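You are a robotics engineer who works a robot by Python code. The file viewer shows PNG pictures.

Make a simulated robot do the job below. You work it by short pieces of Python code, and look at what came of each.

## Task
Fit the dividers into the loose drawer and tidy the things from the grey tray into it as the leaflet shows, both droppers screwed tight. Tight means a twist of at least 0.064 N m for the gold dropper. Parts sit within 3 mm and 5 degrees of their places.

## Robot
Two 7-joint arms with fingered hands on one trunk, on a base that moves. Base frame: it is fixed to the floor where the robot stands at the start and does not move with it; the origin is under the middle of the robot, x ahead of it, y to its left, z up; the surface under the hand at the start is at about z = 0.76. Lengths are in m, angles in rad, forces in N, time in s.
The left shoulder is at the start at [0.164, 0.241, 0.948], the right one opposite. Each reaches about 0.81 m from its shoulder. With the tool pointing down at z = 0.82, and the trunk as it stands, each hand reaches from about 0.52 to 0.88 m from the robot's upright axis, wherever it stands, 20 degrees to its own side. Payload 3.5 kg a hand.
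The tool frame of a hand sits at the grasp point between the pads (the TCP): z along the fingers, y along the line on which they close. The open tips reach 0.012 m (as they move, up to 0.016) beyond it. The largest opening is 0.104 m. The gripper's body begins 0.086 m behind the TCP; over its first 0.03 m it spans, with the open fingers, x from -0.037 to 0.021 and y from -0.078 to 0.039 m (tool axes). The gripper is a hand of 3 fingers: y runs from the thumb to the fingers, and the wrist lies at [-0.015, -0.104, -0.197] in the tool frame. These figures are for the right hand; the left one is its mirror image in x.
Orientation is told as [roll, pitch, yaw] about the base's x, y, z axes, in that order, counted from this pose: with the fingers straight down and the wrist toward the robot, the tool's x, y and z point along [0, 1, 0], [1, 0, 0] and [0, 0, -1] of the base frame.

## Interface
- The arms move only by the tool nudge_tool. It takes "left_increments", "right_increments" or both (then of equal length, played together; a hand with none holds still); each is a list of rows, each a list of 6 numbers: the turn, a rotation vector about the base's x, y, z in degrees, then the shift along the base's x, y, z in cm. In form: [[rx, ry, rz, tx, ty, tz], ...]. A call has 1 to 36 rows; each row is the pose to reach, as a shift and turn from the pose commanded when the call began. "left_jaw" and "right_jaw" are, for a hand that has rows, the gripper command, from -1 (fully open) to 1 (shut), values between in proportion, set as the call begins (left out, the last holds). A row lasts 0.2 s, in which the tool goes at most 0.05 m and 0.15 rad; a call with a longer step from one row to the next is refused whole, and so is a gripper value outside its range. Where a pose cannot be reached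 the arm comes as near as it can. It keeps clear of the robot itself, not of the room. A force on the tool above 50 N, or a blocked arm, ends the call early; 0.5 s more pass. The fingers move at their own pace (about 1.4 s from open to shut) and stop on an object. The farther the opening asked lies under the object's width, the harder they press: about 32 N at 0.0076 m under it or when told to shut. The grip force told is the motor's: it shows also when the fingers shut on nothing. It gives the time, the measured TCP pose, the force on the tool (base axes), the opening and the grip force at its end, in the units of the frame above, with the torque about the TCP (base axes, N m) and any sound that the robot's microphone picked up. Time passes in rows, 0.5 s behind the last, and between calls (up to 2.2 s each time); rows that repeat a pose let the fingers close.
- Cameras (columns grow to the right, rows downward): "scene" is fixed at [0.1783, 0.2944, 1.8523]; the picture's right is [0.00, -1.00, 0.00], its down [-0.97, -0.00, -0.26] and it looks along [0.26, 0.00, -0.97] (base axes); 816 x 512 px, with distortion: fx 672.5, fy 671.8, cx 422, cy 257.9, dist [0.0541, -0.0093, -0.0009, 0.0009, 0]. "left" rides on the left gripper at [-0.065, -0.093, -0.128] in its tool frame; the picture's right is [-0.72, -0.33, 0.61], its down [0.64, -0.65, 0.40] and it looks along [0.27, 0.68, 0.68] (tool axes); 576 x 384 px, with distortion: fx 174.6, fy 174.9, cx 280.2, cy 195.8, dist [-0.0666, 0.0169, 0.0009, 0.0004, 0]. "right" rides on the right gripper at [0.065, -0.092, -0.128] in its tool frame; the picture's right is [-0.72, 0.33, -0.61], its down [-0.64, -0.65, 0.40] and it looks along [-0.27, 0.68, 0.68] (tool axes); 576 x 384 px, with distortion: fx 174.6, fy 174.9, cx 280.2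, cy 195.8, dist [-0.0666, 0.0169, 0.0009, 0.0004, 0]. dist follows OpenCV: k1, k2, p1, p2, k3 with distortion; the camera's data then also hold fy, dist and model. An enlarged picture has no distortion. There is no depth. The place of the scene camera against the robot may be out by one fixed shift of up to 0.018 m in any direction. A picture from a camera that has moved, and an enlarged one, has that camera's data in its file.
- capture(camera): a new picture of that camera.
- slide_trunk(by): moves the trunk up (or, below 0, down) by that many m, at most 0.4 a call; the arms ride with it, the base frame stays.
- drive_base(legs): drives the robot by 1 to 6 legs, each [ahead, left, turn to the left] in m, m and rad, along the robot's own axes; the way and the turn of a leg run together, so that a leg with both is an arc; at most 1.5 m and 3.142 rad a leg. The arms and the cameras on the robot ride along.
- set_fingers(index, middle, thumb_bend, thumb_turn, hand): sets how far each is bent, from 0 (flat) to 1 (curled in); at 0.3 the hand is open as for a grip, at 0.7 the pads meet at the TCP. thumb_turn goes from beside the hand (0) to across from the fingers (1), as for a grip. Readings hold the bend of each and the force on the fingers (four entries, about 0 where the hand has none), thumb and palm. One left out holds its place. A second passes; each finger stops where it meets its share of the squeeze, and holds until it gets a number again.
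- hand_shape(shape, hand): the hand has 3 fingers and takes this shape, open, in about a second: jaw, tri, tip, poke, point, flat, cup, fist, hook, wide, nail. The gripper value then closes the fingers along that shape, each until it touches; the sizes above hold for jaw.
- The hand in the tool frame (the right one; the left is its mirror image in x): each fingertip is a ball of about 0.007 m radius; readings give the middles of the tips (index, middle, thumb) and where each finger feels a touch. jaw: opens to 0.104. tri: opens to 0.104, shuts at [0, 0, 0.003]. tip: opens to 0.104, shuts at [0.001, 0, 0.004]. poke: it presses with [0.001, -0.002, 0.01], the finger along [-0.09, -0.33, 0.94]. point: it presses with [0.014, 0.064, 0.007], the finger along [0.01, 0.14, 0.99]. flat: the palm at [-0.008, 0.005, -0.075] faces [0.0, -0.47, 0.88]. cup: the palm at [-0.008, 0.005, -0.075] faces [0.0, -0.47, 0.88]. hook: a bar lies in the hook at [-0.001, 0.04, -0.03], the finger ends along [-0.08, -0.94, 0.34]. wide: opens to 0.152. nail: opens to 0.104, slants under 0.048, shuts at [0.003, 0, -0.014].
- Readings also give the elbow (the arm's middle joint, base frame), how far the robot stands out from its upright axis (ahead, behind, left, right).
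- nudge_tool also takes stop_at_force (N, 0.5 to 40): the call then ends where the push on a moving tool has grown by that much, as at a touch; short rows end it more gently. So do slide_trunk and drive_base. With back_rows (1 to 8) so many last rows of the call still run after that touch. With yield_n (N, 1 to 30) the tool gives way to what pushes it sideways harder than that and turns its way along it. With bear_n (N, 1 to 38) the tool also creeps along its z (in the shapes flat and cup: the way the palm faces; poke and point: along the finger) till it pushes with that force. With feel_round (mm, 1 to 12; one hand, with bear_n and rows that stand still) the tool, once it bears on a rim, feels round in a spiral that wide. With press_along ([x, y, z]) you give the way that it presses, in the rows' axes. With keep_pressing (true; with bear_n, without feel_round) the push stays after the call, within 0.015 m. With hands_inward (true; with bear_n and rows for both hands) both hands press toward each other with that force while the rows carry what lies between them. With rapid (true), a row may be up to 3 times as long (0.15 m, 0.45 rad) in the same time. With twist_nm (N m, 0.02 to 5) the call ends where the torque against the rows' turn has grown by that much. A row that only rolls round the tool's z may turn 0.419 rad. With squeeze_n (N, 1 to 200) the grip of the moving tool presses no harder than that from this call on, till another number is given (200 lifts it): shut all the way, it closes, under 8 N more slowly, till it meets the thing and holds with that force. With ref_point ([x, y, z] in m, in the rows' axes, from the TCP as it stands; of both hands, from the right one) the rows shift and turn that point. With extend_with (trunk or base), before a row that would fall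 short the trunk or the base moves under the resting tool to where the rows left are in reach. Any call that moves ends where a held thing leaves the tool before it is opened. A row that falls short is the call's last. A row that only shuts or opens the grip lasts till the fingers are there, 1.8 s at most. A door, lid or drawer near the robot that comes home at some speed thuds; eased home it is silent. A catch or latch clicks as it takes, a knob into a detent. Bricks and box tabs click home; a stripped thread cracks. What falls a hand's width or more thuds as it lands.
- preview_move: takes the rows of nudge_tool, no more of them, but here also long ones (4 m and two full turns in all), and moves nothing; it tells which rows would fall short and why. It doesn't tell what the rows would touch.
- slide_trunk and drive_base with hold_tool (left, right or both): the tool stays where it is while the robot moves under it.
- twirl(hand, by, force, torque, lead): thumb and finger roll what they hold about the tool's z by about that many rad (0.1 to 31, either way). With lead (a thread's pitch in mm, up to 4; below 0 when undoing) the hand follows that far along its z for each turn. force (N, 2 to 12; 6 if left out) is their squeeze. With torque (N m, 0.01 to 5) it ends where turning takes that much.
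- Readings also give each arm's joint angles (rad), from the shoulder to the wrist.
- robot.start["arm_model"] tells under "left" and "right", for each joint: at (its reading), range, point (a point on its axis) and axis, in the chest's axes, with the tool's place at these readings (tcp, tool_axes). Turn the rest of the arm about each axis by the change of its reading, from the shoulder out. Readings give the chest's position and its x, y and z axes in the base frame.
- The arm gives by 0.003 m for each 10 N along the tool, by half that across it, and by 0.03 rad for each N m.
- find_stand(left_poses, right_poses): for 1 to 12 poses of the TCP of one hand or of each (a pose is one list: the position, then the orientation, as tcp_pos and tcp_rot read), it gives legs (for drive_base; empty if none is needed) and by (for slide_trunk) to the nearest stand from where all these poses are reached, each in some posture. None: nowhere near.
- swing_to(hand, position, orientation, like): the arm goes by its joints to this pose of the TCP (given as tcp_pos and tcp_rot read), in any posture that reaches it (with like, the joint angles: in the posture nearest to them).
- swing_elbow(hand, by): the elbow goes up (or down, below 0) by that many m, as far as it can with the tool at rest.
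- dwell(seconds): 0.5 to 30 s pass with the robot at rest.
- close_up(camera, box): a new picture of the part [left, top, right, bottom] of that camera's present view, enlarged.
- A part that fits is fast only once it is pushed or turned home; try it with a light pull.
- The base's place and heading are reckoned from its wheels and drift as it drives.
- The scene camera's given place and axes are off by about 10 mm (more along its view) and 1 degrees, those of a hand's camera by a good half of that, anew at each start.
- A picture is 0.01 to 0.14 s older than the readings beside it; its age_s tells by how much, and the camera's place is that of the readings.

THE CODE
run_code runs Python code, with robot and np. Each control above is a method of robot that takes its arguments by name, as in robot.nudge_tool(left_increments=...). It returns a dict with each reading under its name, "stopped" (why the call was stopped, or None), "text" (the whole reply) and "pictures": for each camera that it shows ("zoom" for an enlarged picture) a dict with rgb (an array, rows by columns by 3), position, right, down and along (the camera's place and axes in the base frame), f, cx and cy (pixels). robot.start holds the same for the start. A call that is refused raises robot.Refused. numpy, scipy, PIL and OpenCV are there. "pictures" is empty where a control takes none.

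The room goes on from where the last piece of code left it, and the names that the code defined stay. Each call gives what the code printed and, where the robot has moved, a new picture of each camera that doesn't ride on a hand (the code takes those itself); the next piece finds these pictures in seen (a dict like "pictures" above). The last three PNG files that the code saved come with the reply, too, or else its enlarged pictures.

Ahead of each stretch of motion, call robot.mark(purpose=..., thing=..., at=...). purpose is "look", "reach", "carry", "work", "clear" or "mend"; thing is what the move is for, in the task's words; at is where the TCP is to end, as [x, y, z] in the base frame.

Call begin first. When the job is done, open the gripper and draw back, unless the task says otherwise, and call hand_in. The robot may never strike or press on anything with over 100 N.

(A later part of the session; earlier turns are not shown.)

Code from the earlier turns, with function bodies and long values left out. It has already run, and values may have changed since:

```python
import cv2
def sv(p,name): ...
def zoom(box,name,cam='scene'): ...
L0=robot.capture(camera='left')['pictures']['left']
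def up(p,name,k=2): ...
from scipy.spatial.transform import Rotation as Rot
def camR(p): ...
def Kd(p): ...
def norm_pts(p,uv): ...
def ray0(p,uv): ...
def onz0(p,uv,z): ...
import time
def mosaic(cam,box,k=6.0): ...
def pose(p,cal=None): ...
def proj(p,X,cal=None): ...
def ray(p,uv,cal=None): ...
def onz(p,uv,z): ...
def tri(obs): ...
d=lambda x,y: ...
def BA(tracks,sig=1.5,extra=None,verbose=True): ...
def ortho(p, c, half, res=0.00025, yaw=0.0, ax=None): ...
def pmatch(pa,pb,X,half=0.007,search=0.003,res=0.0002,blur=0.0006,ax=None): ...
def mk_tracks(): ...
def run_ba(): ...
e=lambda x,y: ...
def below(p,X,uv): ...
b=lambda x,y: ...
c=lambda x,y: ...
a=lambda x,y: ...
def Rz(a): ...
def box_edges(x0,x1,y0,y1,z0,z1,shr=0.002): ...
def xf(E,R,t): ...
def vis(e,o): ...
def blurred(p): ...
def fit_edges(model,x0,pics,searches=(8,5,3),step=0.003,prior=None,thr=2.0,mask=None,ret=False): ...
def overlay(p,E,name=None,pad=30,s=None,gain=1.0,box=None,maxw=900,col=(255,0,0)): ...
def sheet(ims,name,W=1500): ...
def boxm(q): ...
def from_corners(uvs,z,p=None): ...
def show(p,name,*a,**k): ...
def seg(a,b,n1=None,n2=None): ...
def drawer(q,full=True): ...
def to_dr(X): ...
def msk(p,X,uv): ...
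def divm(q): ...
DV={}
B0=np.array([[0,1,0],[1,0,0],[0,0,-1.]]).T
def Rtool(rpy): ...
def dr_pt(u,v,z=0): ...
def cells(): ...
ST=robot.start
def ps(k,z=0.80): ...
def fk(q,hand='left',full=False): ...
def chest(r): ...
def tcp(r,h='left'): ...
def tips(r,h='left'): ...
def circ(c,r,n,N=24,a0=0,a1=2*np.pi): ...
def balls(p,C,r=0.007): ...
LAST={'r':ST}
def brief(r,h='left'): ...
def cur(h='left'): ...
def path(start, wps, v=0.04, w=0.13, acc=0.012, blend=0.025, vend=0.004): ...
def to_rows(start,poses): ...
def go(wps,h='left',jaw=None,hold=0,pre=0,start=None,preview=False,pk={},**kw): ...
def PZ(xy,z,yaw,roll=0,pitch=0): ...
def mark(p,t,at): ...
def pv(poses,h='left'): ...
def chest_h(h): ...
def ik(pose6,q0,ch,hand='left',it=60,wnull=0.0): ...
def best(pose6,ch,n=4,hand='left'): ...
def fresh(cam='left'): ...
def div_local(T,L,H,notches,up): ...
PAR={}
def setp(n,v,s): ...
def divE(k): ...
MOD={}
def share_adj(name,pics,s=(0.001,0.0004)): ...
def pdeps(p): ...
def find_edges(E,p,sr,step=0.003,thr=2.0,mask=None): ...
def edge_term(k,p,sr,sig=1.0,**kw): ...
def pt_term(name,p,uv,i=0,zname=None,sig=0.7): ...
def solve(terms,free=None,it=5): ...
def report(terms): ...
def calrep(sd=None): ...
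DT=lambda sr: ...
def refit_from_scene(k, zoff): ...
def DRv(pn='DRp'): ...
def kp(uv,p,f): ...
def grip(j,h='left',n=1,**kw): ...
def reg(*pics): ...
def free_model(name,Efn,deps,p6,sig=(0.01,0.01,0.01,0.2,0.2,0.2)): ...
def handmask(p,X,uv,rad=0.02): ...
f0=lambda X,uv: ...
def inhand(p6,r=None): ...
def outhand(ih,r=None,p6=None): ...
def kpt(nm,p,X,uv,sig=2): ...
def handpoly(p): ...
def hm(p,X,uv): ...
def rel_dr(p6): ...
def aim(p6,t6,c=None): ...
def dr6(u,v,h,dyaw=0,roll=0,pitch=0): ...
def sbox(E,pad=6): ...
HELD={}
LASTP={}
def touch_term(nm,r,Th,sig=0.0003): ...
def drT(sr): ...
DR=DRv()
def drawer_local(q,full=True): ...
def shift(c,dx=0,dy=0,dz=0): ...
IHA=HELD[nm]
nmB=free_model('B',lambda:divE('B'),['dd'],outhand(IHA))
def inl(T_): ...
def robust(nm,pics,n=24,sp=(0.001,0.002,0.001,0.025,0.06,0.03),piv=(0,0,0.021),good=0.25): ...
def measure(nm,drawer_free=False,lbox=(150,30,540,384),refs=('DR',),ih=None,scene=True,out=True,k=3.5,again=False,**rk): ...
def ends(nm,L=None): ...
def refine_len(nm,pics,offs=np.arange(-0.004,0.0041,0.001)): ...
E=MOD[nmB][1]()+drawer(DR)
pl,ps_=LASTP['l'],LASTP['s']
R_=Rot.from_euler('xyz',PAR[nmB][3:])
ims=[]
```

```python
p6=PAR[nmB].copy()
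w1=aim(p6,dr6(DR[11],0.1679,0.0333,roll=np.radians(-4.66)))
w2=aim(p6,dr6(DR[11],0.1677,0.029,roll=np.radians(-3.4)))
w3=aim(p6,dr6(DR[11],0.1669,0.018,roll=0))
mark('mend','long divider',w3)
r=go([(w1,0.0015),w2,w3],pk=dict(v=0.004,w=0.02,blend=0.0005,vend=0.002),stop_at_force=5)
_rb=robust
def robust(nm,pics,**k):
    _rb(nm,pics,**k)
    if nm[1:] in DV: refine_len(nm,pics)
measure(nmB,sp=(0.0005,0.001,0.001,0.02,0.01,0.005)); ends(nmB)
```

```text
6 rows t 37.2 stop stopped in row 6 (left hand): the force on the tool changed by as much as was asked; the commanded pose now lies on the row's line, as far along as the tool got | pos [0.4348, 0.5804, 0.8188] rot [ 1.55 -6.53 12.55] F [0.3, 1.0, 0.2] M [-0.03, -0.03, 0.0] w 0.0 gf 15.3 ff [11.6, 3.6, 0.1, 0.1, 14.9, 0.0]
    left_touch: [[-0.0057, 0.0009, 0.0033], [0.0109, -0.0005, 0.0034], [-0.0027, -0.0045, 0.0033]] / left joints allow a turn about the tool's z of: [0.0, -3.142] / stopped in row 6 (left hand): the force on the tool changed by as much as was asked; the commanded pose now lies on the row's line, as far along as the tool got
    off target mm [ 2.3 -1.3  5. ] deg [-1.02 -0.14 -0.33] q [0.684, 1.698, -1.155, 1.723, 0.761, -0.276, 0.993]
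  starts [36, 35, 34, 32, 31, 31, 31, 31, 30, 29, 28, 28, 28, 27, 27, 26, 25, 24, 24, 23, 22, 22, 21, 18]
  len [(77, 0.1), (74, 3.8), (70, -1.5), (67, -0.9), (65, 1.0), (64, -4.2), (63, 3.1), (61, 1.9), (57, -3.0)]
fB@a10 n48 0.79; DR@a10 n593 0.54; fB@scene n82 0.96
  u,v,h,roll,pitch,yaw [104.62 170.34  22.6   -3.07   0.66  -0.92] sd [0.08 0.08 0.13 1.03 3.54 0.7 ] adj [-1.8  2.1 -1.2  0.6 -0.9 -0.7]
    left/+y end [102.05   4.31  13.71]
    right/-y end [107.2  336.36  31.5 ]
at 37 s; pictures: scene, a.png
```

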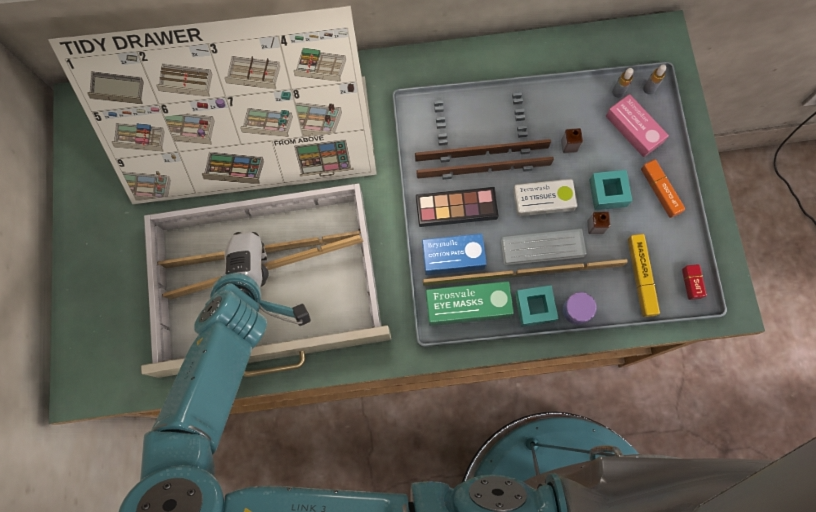

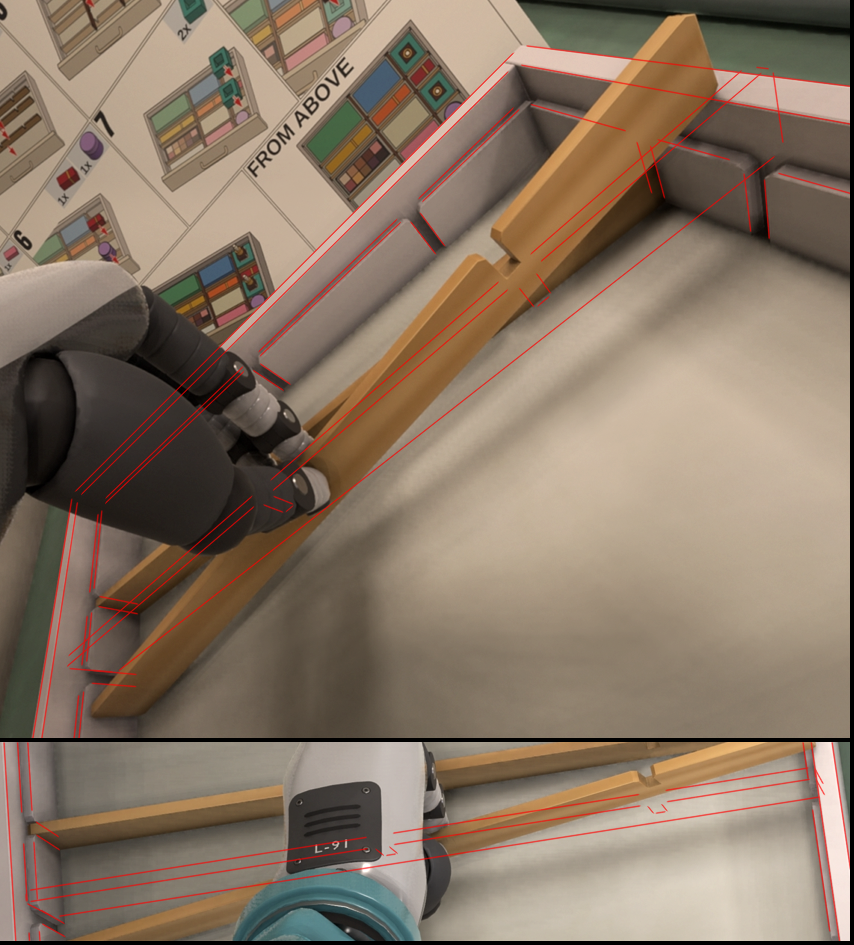

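```python
pl=LASTP['l']; ps_=LASTP['s']=mosaic('scene',[140,215,385,315])
show(pl,'b.png',[100,150,1300,1200],s=1.0,grid=100,gain=1.3)
show(ps_,'c.png',s=1.0,grid=100,gain=1.3)
print(LAST['r']['left_fingertips'],LAST['r']['left_bend'])
```

```text
[[-0.006, 0.005, 0.0051], [0.0114, 0.005, 0.0037], [-0.0011, -0.0098, 0.0033]] [0.7, 0.7, 0.69, 1.0]
at 37 s; pictures: b.png, c.png
```

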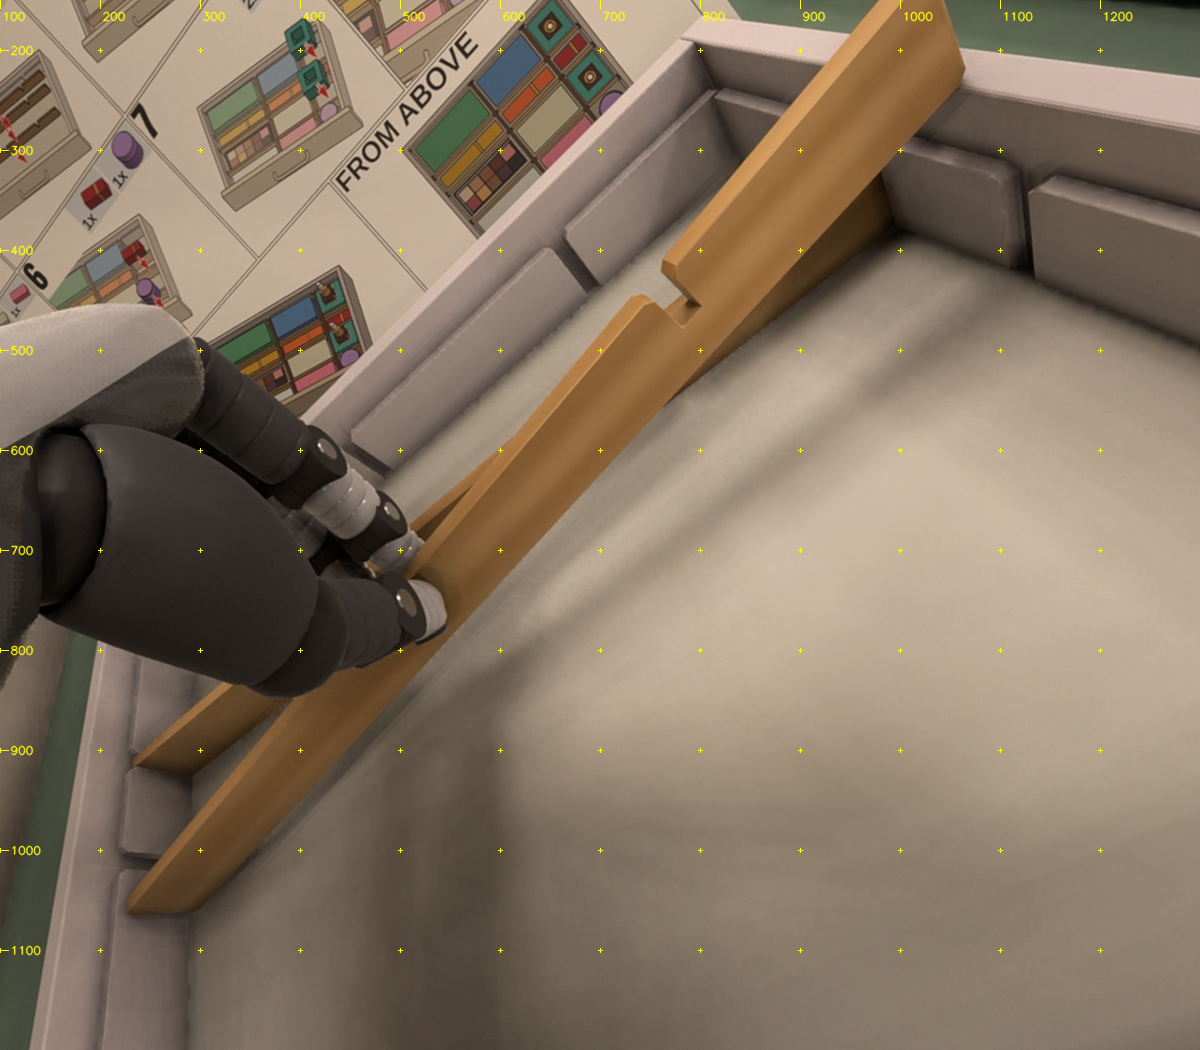

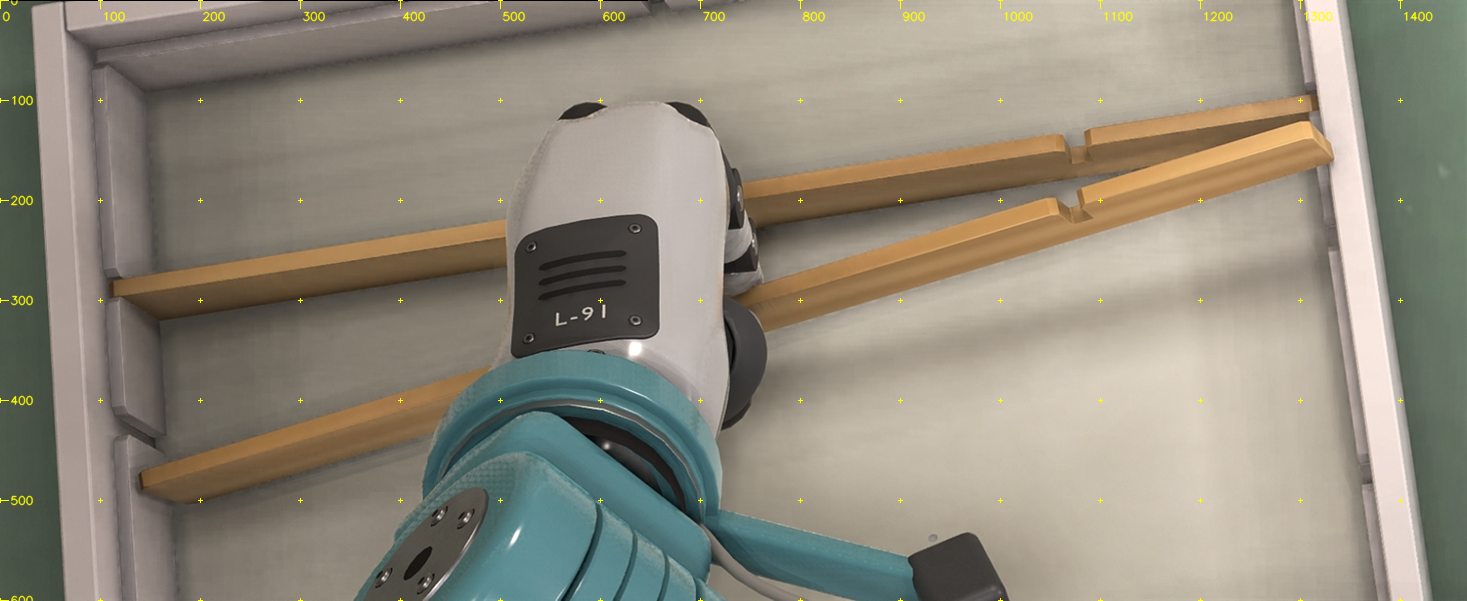

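```python
T,H,L=PAR['dd'][:3]
K_=[kpt(nmB,pl,[-T/2,-L/2,.0015],(1066,218)),kpt(nmB,pl,[-T/2,L/2-.2649-.0029,H/2],(799,453)),kpt(nmB,pl,[-T/2,L/2,H-.0015],(228,1062)),kpt(nmB,pl,[-T/2,L/2-.0015,0],(297,1060)),
    kpt(nmB,ps_,[-T/2,-L/2,.0015],(1334,157)),kpt(nmB,ps_,[T/2,-L/2,H-.0015],(1310,122)),kpt(nmB,ps_,[-T/2,L/2,H-.0015],(141,489)),kpt(nmB,ps_,[-T/2,L/2-.0015,0],(193,503))]
solve(K_,free=[nmB]); report(K_)
print('drawer before',PAR['DRp'].copy())
for sr in (5,3): solve([edge_term('DR',ps_,sr,thr=1.5)],free=['DRp'])
print('drawer now',PAR['DRp'])
measure(nmB,again=True,sp=(0.0003,0.0003,0.0003,0.003,0.01,0.003),n=6,drawer_free=True); ends(nmB); print(PAR['DRp'])
Ro=Rot.from_euler('xyz',PAR[nmB][3:]).as_matrix(); P_,T_=tcp(LAST['r'])
print('touch',(np.array(LAST['r']['left_touch'])@T_.T+P_-PAR[nmB][:3])@Ro)
print('in hand',np.degrees(Rot.from_matrix(B0@HELD[nmB][1]).as_euler('xyz')),np.degrees(Rot.from_matrix(B0@IHA[1]).as_euler('xyz')))
```

```text
k n2 0.28; k n2 1.10; k n2 1.42; k n2 1.25; k n2 1.09; k n2 2.12; k n2 0.49; k n2 0.78
drawer before [0.5082 0.7639 0.176  0.7713]
drawer now [0.508  0.764  0.1765 0.7714]
  starts [252, 250, 250, 249, 249, 248]
  len [(754, -0.0), (732, 0.6), (730, -1.8), (724, 2.0), (721, -0.8), (718, 2.9), (716, -3.9), (713, 4.1), (711, -2.9)]
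fB@a10 n289 0.18; DR@a10 n594 0.52; fB@scene n289 0.24; DR@scene n412 0.36
  u,v,h,roll,pitch,yaw [106.44 172.6   23.53  -8.19  -0.48   5.69] sd [0.05 0.06 0.12 0.51 1.2  0.3 ] adj [-1.3  2.1 -0.2  0.7 -1.1 -0.7]
    left/+y end [122.55   8.81  -0.17]
    right/-y end [ 90.33 336.39  47.23]
[0.5081 0.764  0.1766 0.7714]
touch [[ 0.0037 -0.004   0.0201]
 [ 0.0032  0.0124  0.0227]
 [-0.0015 -0.0007  0.0201]]
in hand [-9.3751  6.1252  3.1119] [ 1.6871  3.5976 -2.6648]
at 37 s; pictures: a.png
```

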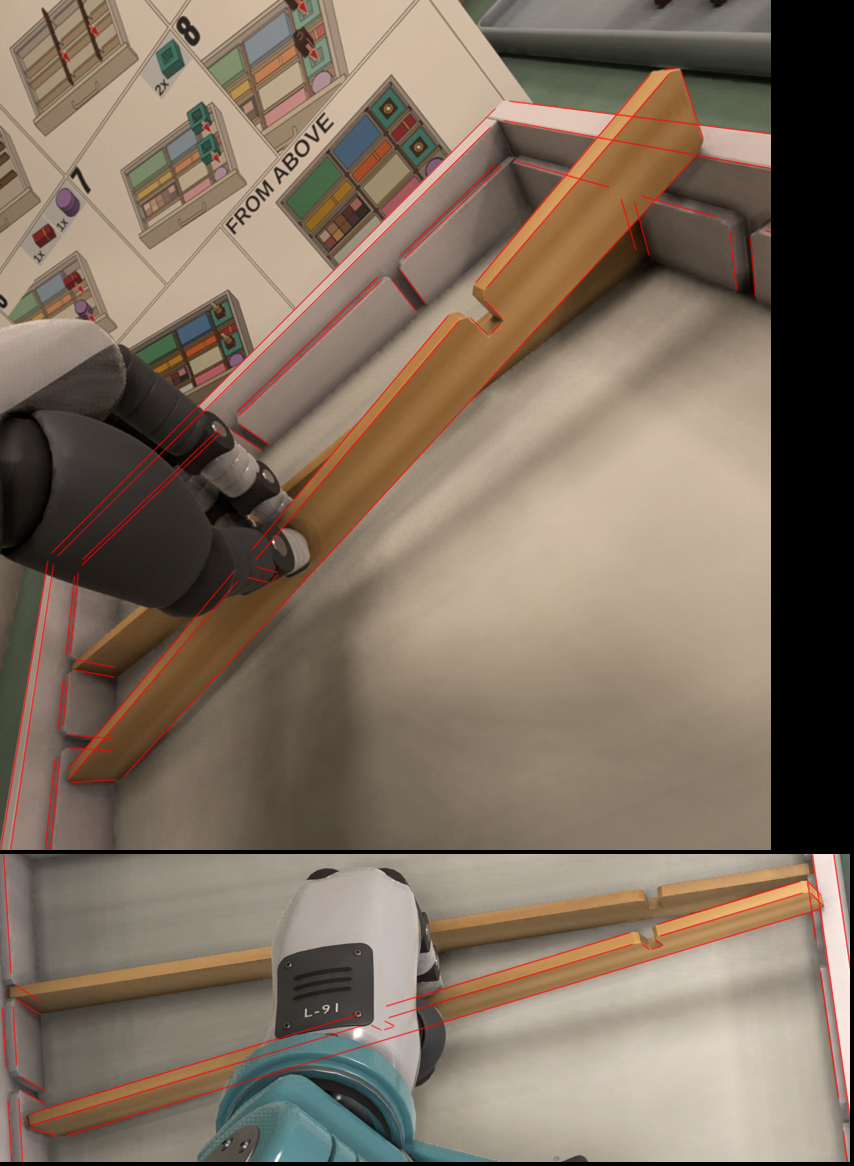

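```python
DR=DRv(); p6=PAR[nmB].copy()
w1=aim(p6,dr6(0.1064,0.174,0.048,dyaw=np.radians(5.2),roll=np.radians(-6.5)))
w2=aim(p6,dr6(DR[11],0.170,0.067,dyaw=np.radians(1.5),roll=np.radians(-2)))
mark('mend','long divider',w2)
r=go([w1,w2],pk=dict(v=0.012,w=0.05,blend=0.008))
print(r['left_fingertips'])
measure(nmB,sp=(0.001,0.0015,0.001,0.04,0.03,0.03),n=50); ends(nmB)
print('in hand',np.degrees(Rot.from_matrix(B0@HELD[nmB][1]).as_euler('xyz')))
```

```text
5 rows t 38.7 stop None | pos [0.4322, 0.5796, 0.8635] rot [ 7.22 -5.44  7.96] F [-0.3, 0.8, -1.0] M [-0.05, 0.01, -0.05] w 0.0 gf 15.3 ff [10.3, 4.2, 0.0, 0.1, 14.4, 0.0]
    left_touch: [[-0.006, 0.0016, 0.0033], [0.011, 0.0009, 0.0024], [-0.0009, -0.0043, 0.0031]] / left joints allow a turn about the tool's z of: [0.0, -2.793]
    off target mm [-2.1 -0.5  0.9] deg [-0.51  0.22  0.24] q [0.642, 1.789, -1.021, 1.817, 0.93, -0.374, 0.761]
[[-0.0059, 0.0056, 0.0043], [0.0116, 0.0054, 0.0032], [-0.0005, -0.0086, 0.0036]]
  starts [255, 255, 146, 145, 136, 133, 83, 73, 48, 48, 45, 43, 42, 41, 41, 41, 41, 41, 40, 40, 39, 38, 38, 38, 38, 38, 38, 36, 35, 34, 34, 33, 33, 33, 33, 31, 30, 30]
  len [(789, 0.1), (785, 1.9), (775, 0.8), (768, -2.1), (767, -1.0), (764, -2.4), (762, 2.4), (758, 4.2), (753, -3.9)]
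fB@a11 n291 0.23; DR@a11 n545 0.38; fB@scene n297 0.18
  u,v,h,roll,pitch,yaw [108.03 168.24  67.21   0.11   0.14  -0.35] sd [0.04 0.05 0.08 0.53 1.1  0.25] adj [ 0.2 -0.8  1.4  0.3  1.  -0.6]
    left/+y end [107.     1.97  67.54]
    right/-y end [109.06 334.52  66.88]
in hand [-6.9678  5.7674  1.0913]
at 39 s; pictures: scene, a.png
```

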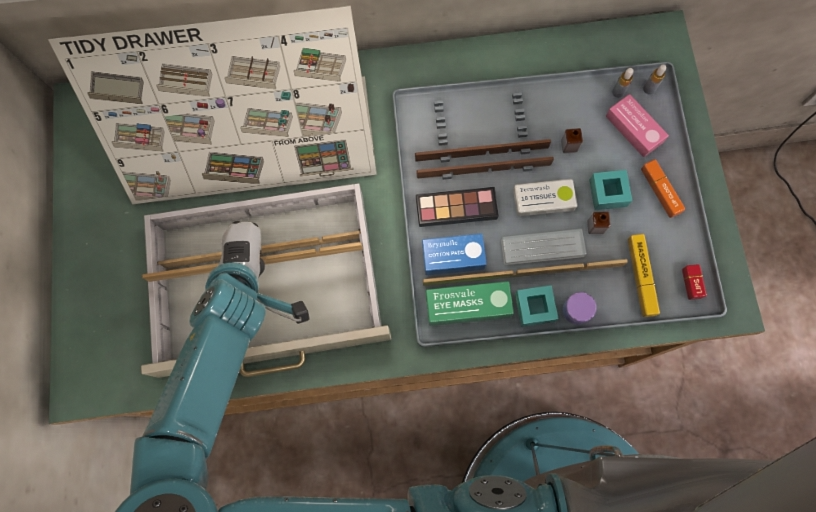

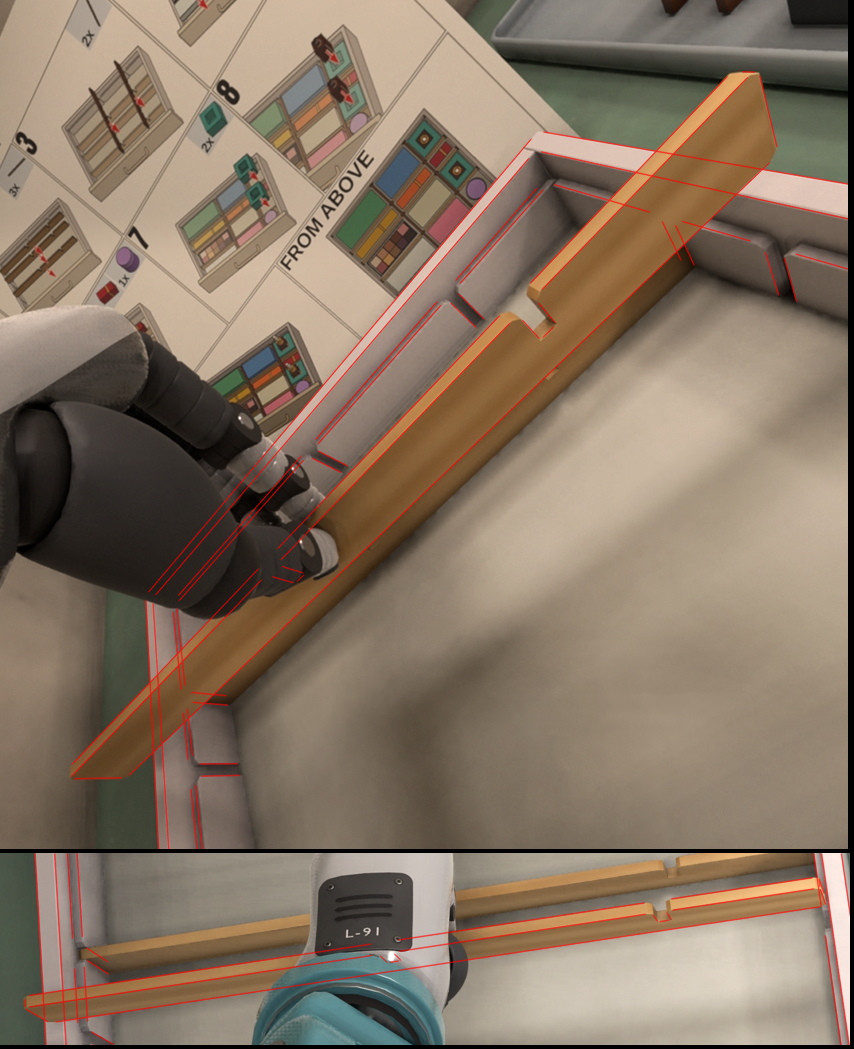

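```python
def inl_cross(T_):
    return sum(int((np.abs(t['f']())<0.8).sum()) for t in T_ if t)
def refine_len(nm,pics,offs=np.arange(-0.004,0.00401,0.0002)):
    # score the gradient across the end and notch edges as the board slides along itself
    p0=PAR[nm].copy(); R=Rot.from_euler('xyz',p0[3:]); ax=R.apply([0,1,0]); E=[e for e in MOD[nm][1]() if abs((e[1]-e[0])@ax)<1e-4]; sc=np.zeros(len(offs))
    for p in pics:
        o=pose(p)[1]; im=blurred(p)
        for e in E:
            if not vis(e,o): continue
            l=np.linalg.norm(e[1]-e[0]); t=np.linspace(0.1,0.9,max(2,int(l/0.001))); X=e[0]+t[:,None]*(e[1]-e[0])
            uv=proj(p,X); ok=np.array([hm(p,x,u) for x,u in zip(X,uv)])
            if not ok.any(): continue
            X=X[ok]; dd=proj(p,e[1])[0]-proj(p,e[0])[0]; dd/=np.linalg.norm(dd); nn=np.array([-dd[1],dd[0]])
            U=proj(p,(X[None]+offs[:,None,None]*ax).reshape(-1,3)).reshape(len(offs),-1,2)
            a,b=[cv2.remap(im,(U+s*nn)[...,0].astype(np.float32),(U+s*nn)[...,1].astype(np.float32),cv2.INTER_LINEAR) for s in (-1,1)]
            sc+=np.sqrt(np.linalg.norm(a-b,axis=2)).sum(1)
    i=sc.argmax(); PAR[nm][:3]+=offs[i]*ax; print('  len shift',round(offs[i]*1000,1),'peak/median',round(sc[i]/np.median(sc),2))
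refine_len(nmB,[LASTP['l'],LASTP['s']]); print(rel_dr(PAR[nmB])); HELD[nmB]=inhand(PAR[nmB])
p6=PAR[nmB].copy(); ro=np.radians(2.4)
w1=aim(p6,dr6(DR[11],0.1635,0.056,roll=ro)); w2=aim(p6,dr6(DR[11],0.1635,0.046,roll=ro)); w3=aim(p6,dr6(DR[11],0.1680,0.0455,roll=ro))
r=go([w1,w2,(w3,0.002)],pk=dict(v=0.008,w=0.04,blend=0.002,vend=0.002))
measure(nmB,sp=(0.0005,0.001,0.001,0.015,0.01,0.01)); ends(nmB)
```

```text
len shift 0.0 peak/median 1.81
[108.03 168.24  67.21   0.11   0.14  -0.35]
6 rows t 40.2 stop None | pos [0.4342, 0.5777, 0.8417] rot [ 9.97 -5.79  7.96] F [-1.1, -0.7, -1.1] M [-0.02, 0.0, 0.01] w 0.0 gf 15.3 ff [9.8, 4.8, 0.0, 0.0, 14.6, 0.0]
    left_touch: [[-0.006, 0.0009, 0.0035], [0.0111, 0.0014, 0.0029], [0.001, -0.0041, 0.0034]] / left joints allow a turn about the tool's z of: [0.0, -2.793]
    off target mm [ 1.5 -1.2 -0.1] deg [ 0.45 -0.28 -0.13] q [0.688, 1.731, -1.094, 1.817, 0.698, -0.415, 0.927]
  starts [42, 37, 36, 36, 35, 34, 34, 34, 33, 32, 32, 31, 30, 30, 29, 29, 28, 27, 27, 26, 25, 23, 21, 20]
  len shift 0.0 peak/median 1.95
fB@a12 n103 0.87; DR@a12 n549 0.36; fB@scene n106 0.96
  u,v,h,roll,pitch,yaw [105.55 167.53  43.86   4.47  -1.31  -0.34] sd [0.08 0.07 0.14 1.15 2.88 0.8 ] adj [-1.  -0.5  0.7 -0.9 -0.2  0.1]
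    left/+y end [104.86   1.76  56.8 ]
    right/-y end [106.23 333.3   30.91]
at 40 s; pictures: scene, a.png
```

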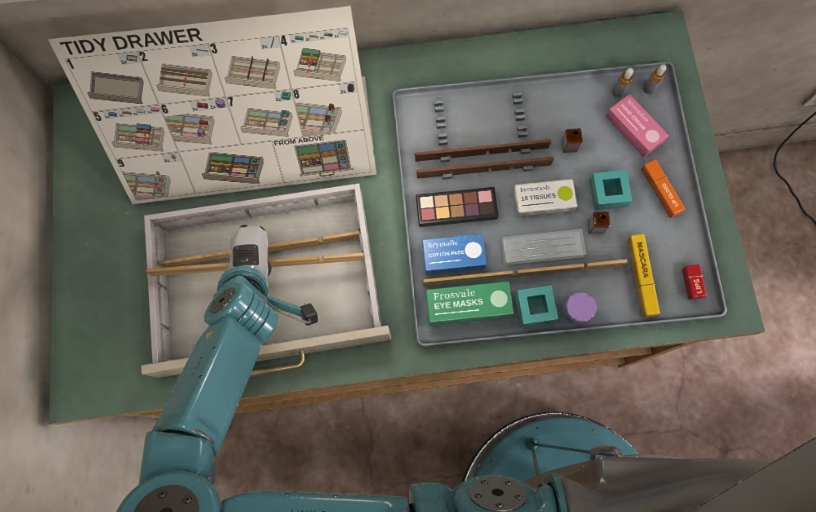

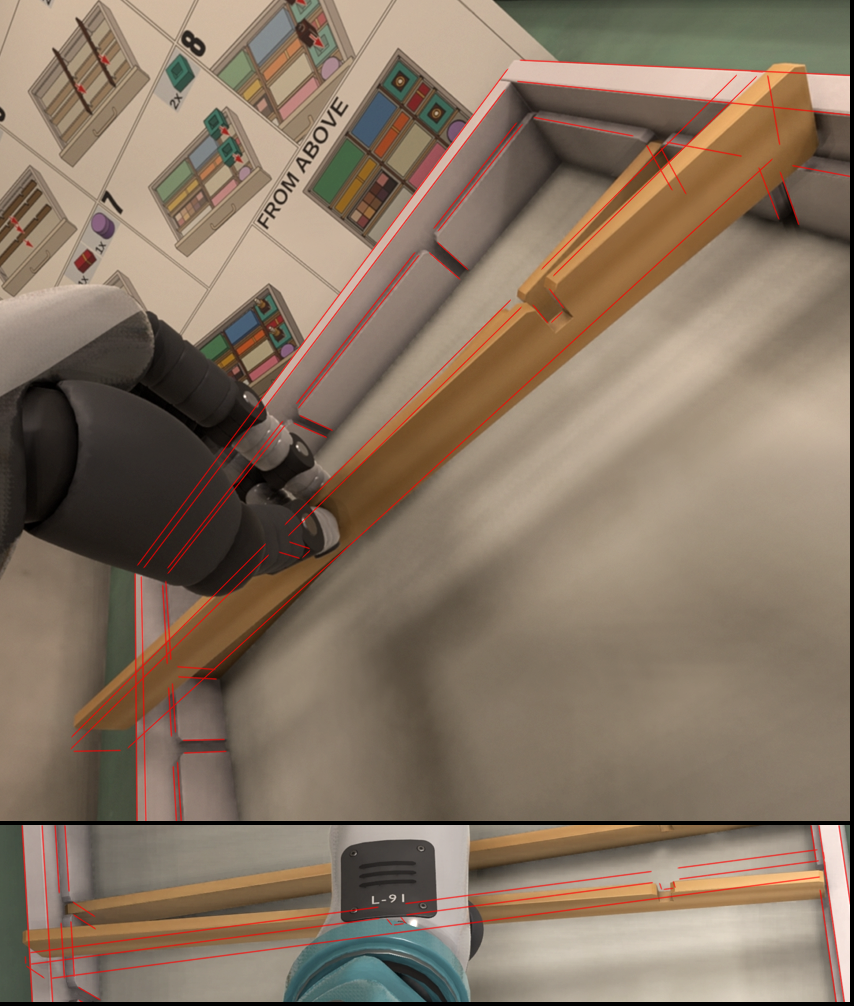

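```python
from scipy.optimize import differential_evolution, minimize
def coarse(nm,pics,rng6=(0.003,0.004,0.003,0.12,0.15,0.1),piv=(0,0,0.021),step=0.006,seed=0):
    p0=PAR[nm].copy(); R0=Rot.from_euler('xyz',p0[3:]); c=p0[:3]+R0.apply(piv); data=[]
    for p in pics:
        o=pose(p)[1]; X=[];Nn=[]
        for e in MOD[nm][1]():
            if not vis(e,o): continue
            l=np.linalg.norm(e[1]-e[0]); n=max(3,int(l/(step if l>0.04 else 0.002))); t=(np.arange(n)+.5)/n; Q=e[0]+t[:,None]*(e[1]-e[0])
            uv=proj(p,Q); dd=proj(p,Q+(e[1]-e[0])*1e-3)-uv; dd/=np.linalg.norm(dd,axis=1)[:,None]
            for q,u,d_ in zip(Q,uv,dd):
                if hm(p,q,u): X.append(R0.inv().apply(q-c)); Nn.append([-d_[1],d_[0]])
        G={}
        for sg in (4,1.5):
            b=cv2.GaussianBlur(np.asarray(p['rgb']).astype(np.float32),(0,0),sg)
            G[sg]=(cv2.Sobel(b,cv2.CV_32F,1,0)*sg/8,cv2.Sobel(b,cv2.CV_32F,0,1)*sg/8)
        if X: data.append((p,np.array(X),np.array(Nn),G))
    def cost(D,sg):  # D: 6 x S
        D=np.atleast_2d(D.T); Rm=(R0*Rot.from_rotvec(D[:,3:])).as_matrix(); tt=c+R0.apply(D[:,:3]); s=0
        for p,X,Nn,G in data:
            W=np.einsum('sij,nj->sni',Rm,X)+tt[:,None]; U=proj(p,W.reshape(-1,3)).reshape(len(D),-1,2).astype(np.float32)
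            gx,gy=[cv2.remap(g,U[...,0],U[...,1],cv2.INTER_LINEAR) for g in G[sg]]
            g=np.linalg.norm(gx*Nn[None,:,0,None]+gy*Nn[None,:,1,None],axis=2); s=s+(g/(g+6)).sum(1)
        return -s
    b=[(-a,a) for a in rng6]
    res=[]
    for sd_ in range(3):
        r1=differential_evolution(cost,b,args=(4,),vectorized=True,updating='deferred',popsize=25,maxiter=60,tol=1e-4,polish=False,seed=seed+sd_,strategy='rand1bin',recombination=0.9,mutation=(0.4,0.8))
        b2=[(x-a*0.15,x+a*0.15) for x,a in zip(r1.x,rng6)]
        r2=differential_evolution(cost,b2,args=(1.5,),vectorized=True,updating='deferred',popsize=15,maxiter=50,tol=1e-4,polish=False,seed=seed+sd_,recombination=0.9)
        res.append((r2.fun,r2.x))
    res.sort(key=lambda a:a[0]); dlt=res[0][1]; R1=R0*Rot.from_rotvec(dlt[3:])
    PAR[nm][:3]=c+R0.apply(dlt[:3])-R1.apply(piv); e=R1.as_euler('xyz'); e[2]+=2*np.pi*np.round((p0[5]-e[2])/(2*np.pi)); PAR[nm][3:]=e
    print('  coarse',[round(-a[0],1) for a in res],'of',sum(len(d_[1]) for d_ in data),'shift',(dlt[:3]*1000).round(1),np.degrees(dlt[3:]).round(1))
def robust(nm,pics,**k):
    coarse(nm,pics,**k)
    if nm[1:] in DV:
        solve([edge_term(nm,p,3,mask=hm) for p in pics],free=[nm]); refine_len(nm,pics)
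t0=time.time(); PAR[nmB][:]=outhand(inhand(p6,r=dict(left_tcp_pos=[0.4322, 0.5796, 0.8635],left_tcp_rot=np.radians([7.22,-5.44,7.96]))))
measure(nmB,again=True); ends(nmB); print(time.time()-t0)
print('in hand',np.degrees(Rot.from_matrix(B0@HELD[nmB][1]).as_euler('xyz')))
```

```text
coarse [np.float64(242.4), np.float64(242.3), np.float64(242.3)] of 368 shift [ 0.1  1.9 -0.3] [ 0.7  0.9 -3.7]
  len shift 0.0 peak/median 1.98
fB@a12 n281 0.18; DR@a12 n549 0.37; fB@scene n296 0.14
  u,v,h,roll,pitch,yaw [106.33 167.02  45.22   3.4    0.68  -3.81] sd [0.04 0.05 0.08 0.55 1.11 0.27] adj [-1.  -0.4  0.4 -1.  -0.1  0.1]
    left/+y end [95.19  1.41 55.08]
    right/-y end [117.47 332.63  35.36]
7.136227607727051
in hand [-6.7901  6.0804 -2.7625]
at 40 s; pictures: a.png
```

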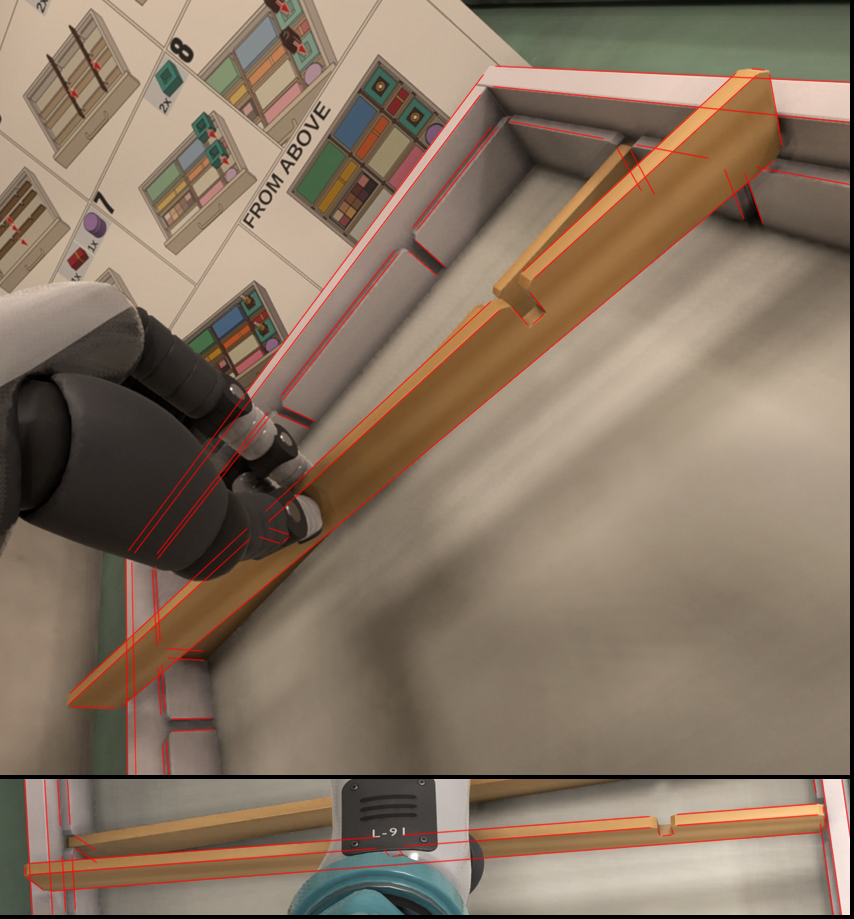

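```python
p6=PAR[nmB].copy()
w1=aim(p6,dr6(DR[11],0.1669,0.0445,roll=np.radians(2.4),dyaw=np.radians(-2.8)))
w2=aim(p6,dr6(DR[11],0.1667,0.0375,roll=np.radians(0.0),dyaw=np.radians(-0.8)))
r=go([w1,w2],pk=dict(v=0.004,w=0.02,blend=0.002,vend=0.002))
measure(nmB); ends(nmB)
print('in hand',HELD[nmB][0],np.degrees(Rot.from_matrix(B0@HELD[nmB][1]).as_euler('xyz')))
```

```text
5 rows t 41.7 stop None | pos [0.4313, 0.582, 0.8337] rot [ 6.47 -6.25 11.52] F [0.3, 0.1, 0.3] M [0.01, 0.03, -0.02] w 0.0 gf 14.8 ff [9.5, 5.3, 0.0, 0.0, 14.7, 0.0]
    left_touch: [[-0.0061, 0.0008, 0.0036], [0.0122, 0.0021, 0.0026], [-0.0005, -0.0038, 0.0028]] / left joints allow a turn about the tool's z of: [0.0, -2.793]
    off target mm [-1.2  2.7 -0.4] deg [-0.06  0.11  0.16] q [0.693, 1.726, -1.129, 1.785, 0.691, -0.372, 1.011]
  coarse [np.float64(249.1), np.float64(249.1), np.float64(249.1)] of 378 shift [ 0.4 -0.9  0.1] [ 3.3 -0.1 -0.5]
  len shift 0.0 peak/median 1.89
fB@a13 n284 0.15; DR@a13 n550 0.49; fB@scene n294 0.13
  u,v,h,roll,pitch,yaw [107.89 163.38  37.25   3.07   0.05  -1.21] sd [0.04 0.06 0.09 0.58 1.11 0.28] adj [-0.2  0.2  0.5 -0.6 -0.3  0.7]
    left/+y end [104.37  -2.62  46.16]
    right/-y end [111.41 329.39  28.33]
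in hand [-0.0005 -0.003   0.0249] [-3.7145  5.9489 -3.3192]
at 42 s; pictures: scene, a.png
```

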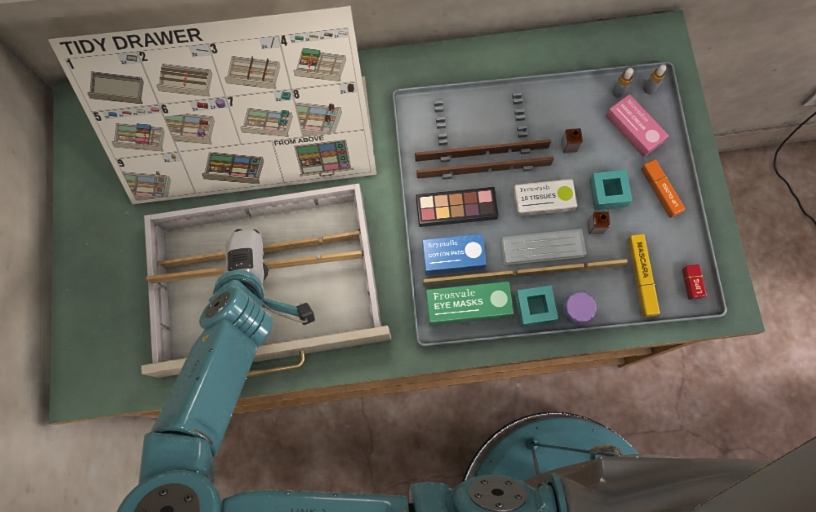

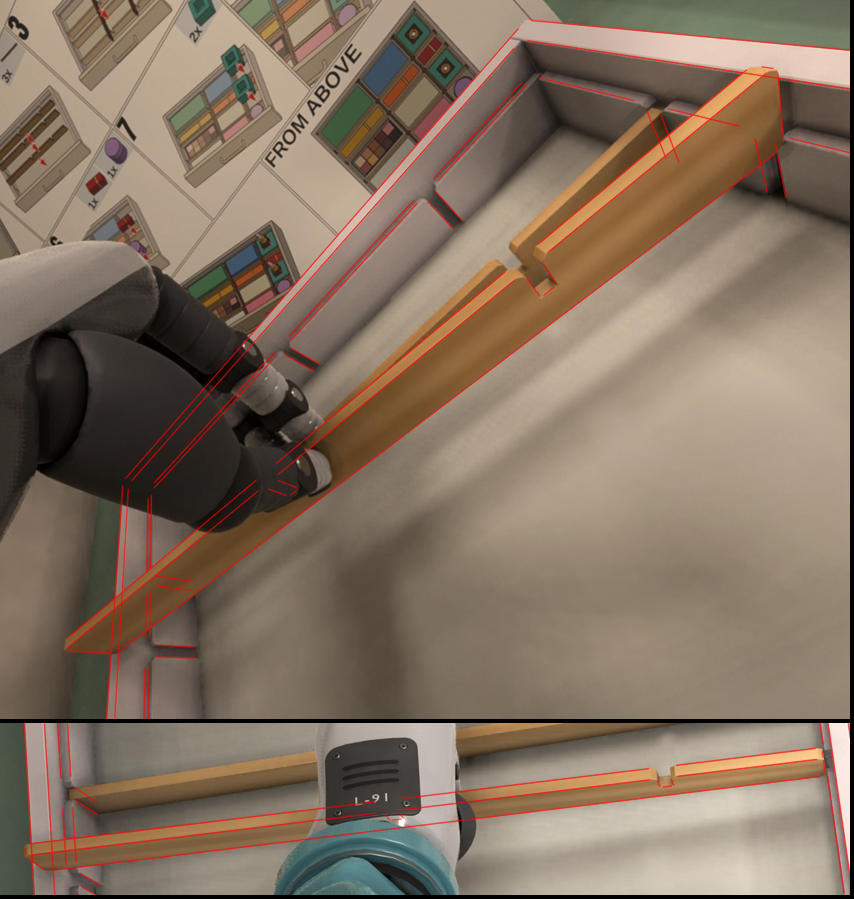

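```python
def truehand(pl=None):
    pl=pl or LASTP['l']; R,o=pose(pl,{'left':np.zeros(6)})
    T=R.T@CAMT; return np.r_[o-T@CAMP,Rot.from_matrix(T@B0.T).as_euler('xyz')]
CAMT=camR(L0)@tcp(ST)[1]; CAMP=np.array([-0.0653,-0.0932,-0.1277])
LOG=[]
print(truehand(),cur())
p6=PAR[nmB].copy(); th0=truehand()
w1=aim(p6,dr6(DR[11],0.1642,0.0405,roll=np.radians(1.8),dyaw=np.radians(0)))
w2=aim(p6,dr6(DR[11],0.1676,0.0402,roll=np.radians(1.8),dyaw=np.radians(0.3)))
c0=cur()
r=go([w1,w2],pk=dict(v=0.002,w=0.015,blend=0.001,vend=0.0015))
measure(nmB); ends(nmB)
print('asked',((w2-c0)*1000).round(1),'real',((truehand()-th0)*1000).round(1))
print('in hand',HELD[nmB][0],np.degrees(Rot.from_matrix(B0@HELD[nmB][1]).as_euler('xyz')))
```

```text
[ 0.4326  0.5829  0.8343  0.1104 -0.1118  0.2022] [ 0.4313  0.582   0.8337  0.113  -0.109   0.201 ]
4 rows t 42.6 stop None | pos [0.4335, 0.5803, 0.8374] rot [ 5.21 -6.02 12.89] F [-0.3, 1.0, 0.2] M [0.03, 0.03, -0.02] w 0.0 gf 15.0 ff [9.6, 5.0, 0.1, 0.0, 14.6, 0.0]
    left_touch: [[-0.0048, 0.0012, 0.0037], [0.0118, 0.0027, 0.0037], [-0.0007, -0.0037, 0.0032]] / left joints allow a turn about the tool's z of: [0.0, -2.793]
    off target mm [1.2 1.8 0.7] deg [ 0.02  0.22 -0.28] q [0.691, 1.726, -1.112, 1.791, 0.731, -0.389, 1.004]
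  coarse [np.float64(235.4), np.float64(235.4), np.float64(235.4)] of 366 shift [-1.1 -0.8 -0.3] [-0.6  0.3 -0.2]
  len shift 0.0 peak/median 2.04
fB@a14 n278 0.13; DR@a14 n512 0.36; fB@scene n306 0.16
  u,v,h,roll,pitch,yaw [107.18 166.94  40.46   1.1    0.39  -0.24] sd [0.04 0.05 0.09 0.56 1.11 0.27] adj [-0.5 -0.1 -0.   0.6 -0.1  0.6]
    left/+y end [106.45   0.69  43.64]
    right/-y end [107.92 333.18  37.28]
asked [  1.   -3.5   3.  -22.4   0.2  28.8] real [  1.3  -2.5   3.3 -20.3   4.5  25.2]
in hand [-0.0015 -0.0042  0.0252] [-4.459   6.0972 -3.6065]
at 43 s; pictures: scene, a.png
```

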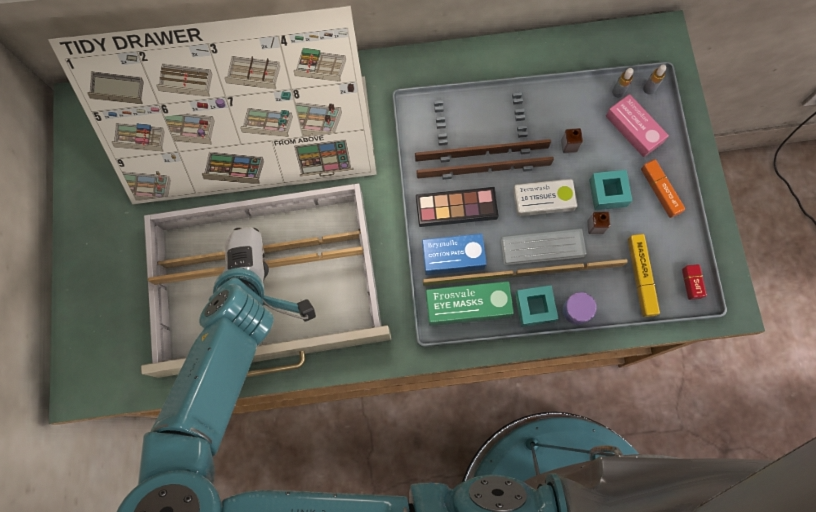

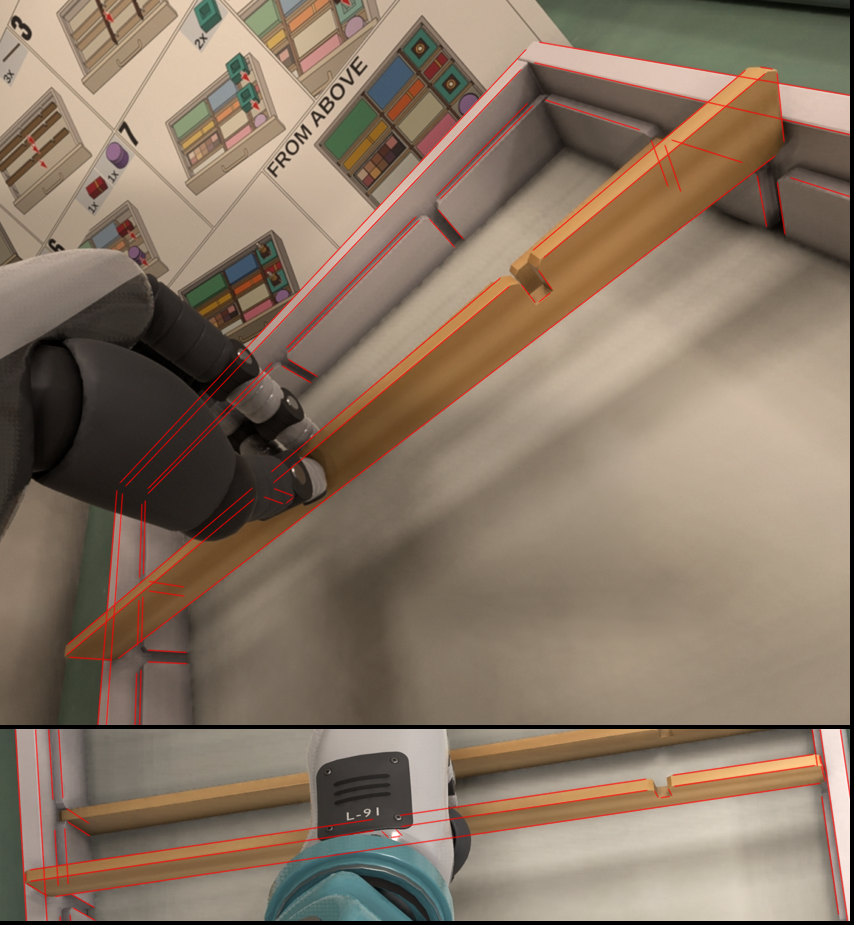

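```python
VC=0.1667
p6=PAR[nmB].copy(); th0=truehand(); c0=cur()
w1=aim(p6,dr6(DR[11],VC,0.036,roll=np.radians(0.5))); w2=aim(p6,dr6(DR[11],VC,0.023,roll=np.radians(0.0)))
mark('carry','long divider',aim(p6,dr6(DR[11],VC,0)))
r=go([w1,w2],pk=dict(v=0.004,w=0.015,blend=0.001,vend=0.002),stop_at_force=5)
measure(nmB); ends(nmB)
print('asked',((w2-c0)*1000).round(1),'real',((truehand()-th0)*1000).round(1))
```

```text
5 rows t 44.1 stop None | pos [0.4312, 0.5808, 0.819] rot [ 4.01 -6.36 13.69] F [0.5, 1.1, 0.3] M [-0.01, 0.0, 0.04] w 0.0 gf 15.5 ff [11.4, 4.5, 0.0, 0.1, 15.8, 0.0]
    left_touch: [[-0.0067, 0.0, 0.0044], [0.0115, 0.0023, 0.0035], [-0.0006, -0.0043, 0.0037]] / left joints allow a turn about the tool's z of: [0.0, -2.967]
    off target mm [-1.6 -0.1 -1. ] deg [-0.08 -0.01  0.43] q [0.702, 1.702, -1.169, 1.765, 0.63, -0.349, 1.112]
  coarse [np.float64(238.2), np.float64(238.1), np.float64(238.1)] of 378 shift [-0.7 -0.6  1.1] [-3.6  0.3 -1.5]
  len shift 0.0 peak/median 1.61
fB@a15 n284 0.15; DR@a15 n590 0.54; fB@scene n291 0.17
  u,v,h,roll,pitch,yaw [110.03 168.27  23.2   -3.83   0.1   -1.14] sd [0.04 0.05 0.08 0.53 1.13 0.26] adj [-0.8  1.1  0.2  0.9  0.   0.1]
    left/+y end [106.75   2.39  12.08]
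    right/-y end [113.3  334.14  34.31]
asked [ -0.7   0.6 -17.4 -19.6  -5.8   6.4] real [ -2.7  -0.1 -17.5 -20.7  -4.1  12.4]
at 44 s; pictures: scene, a.png
```

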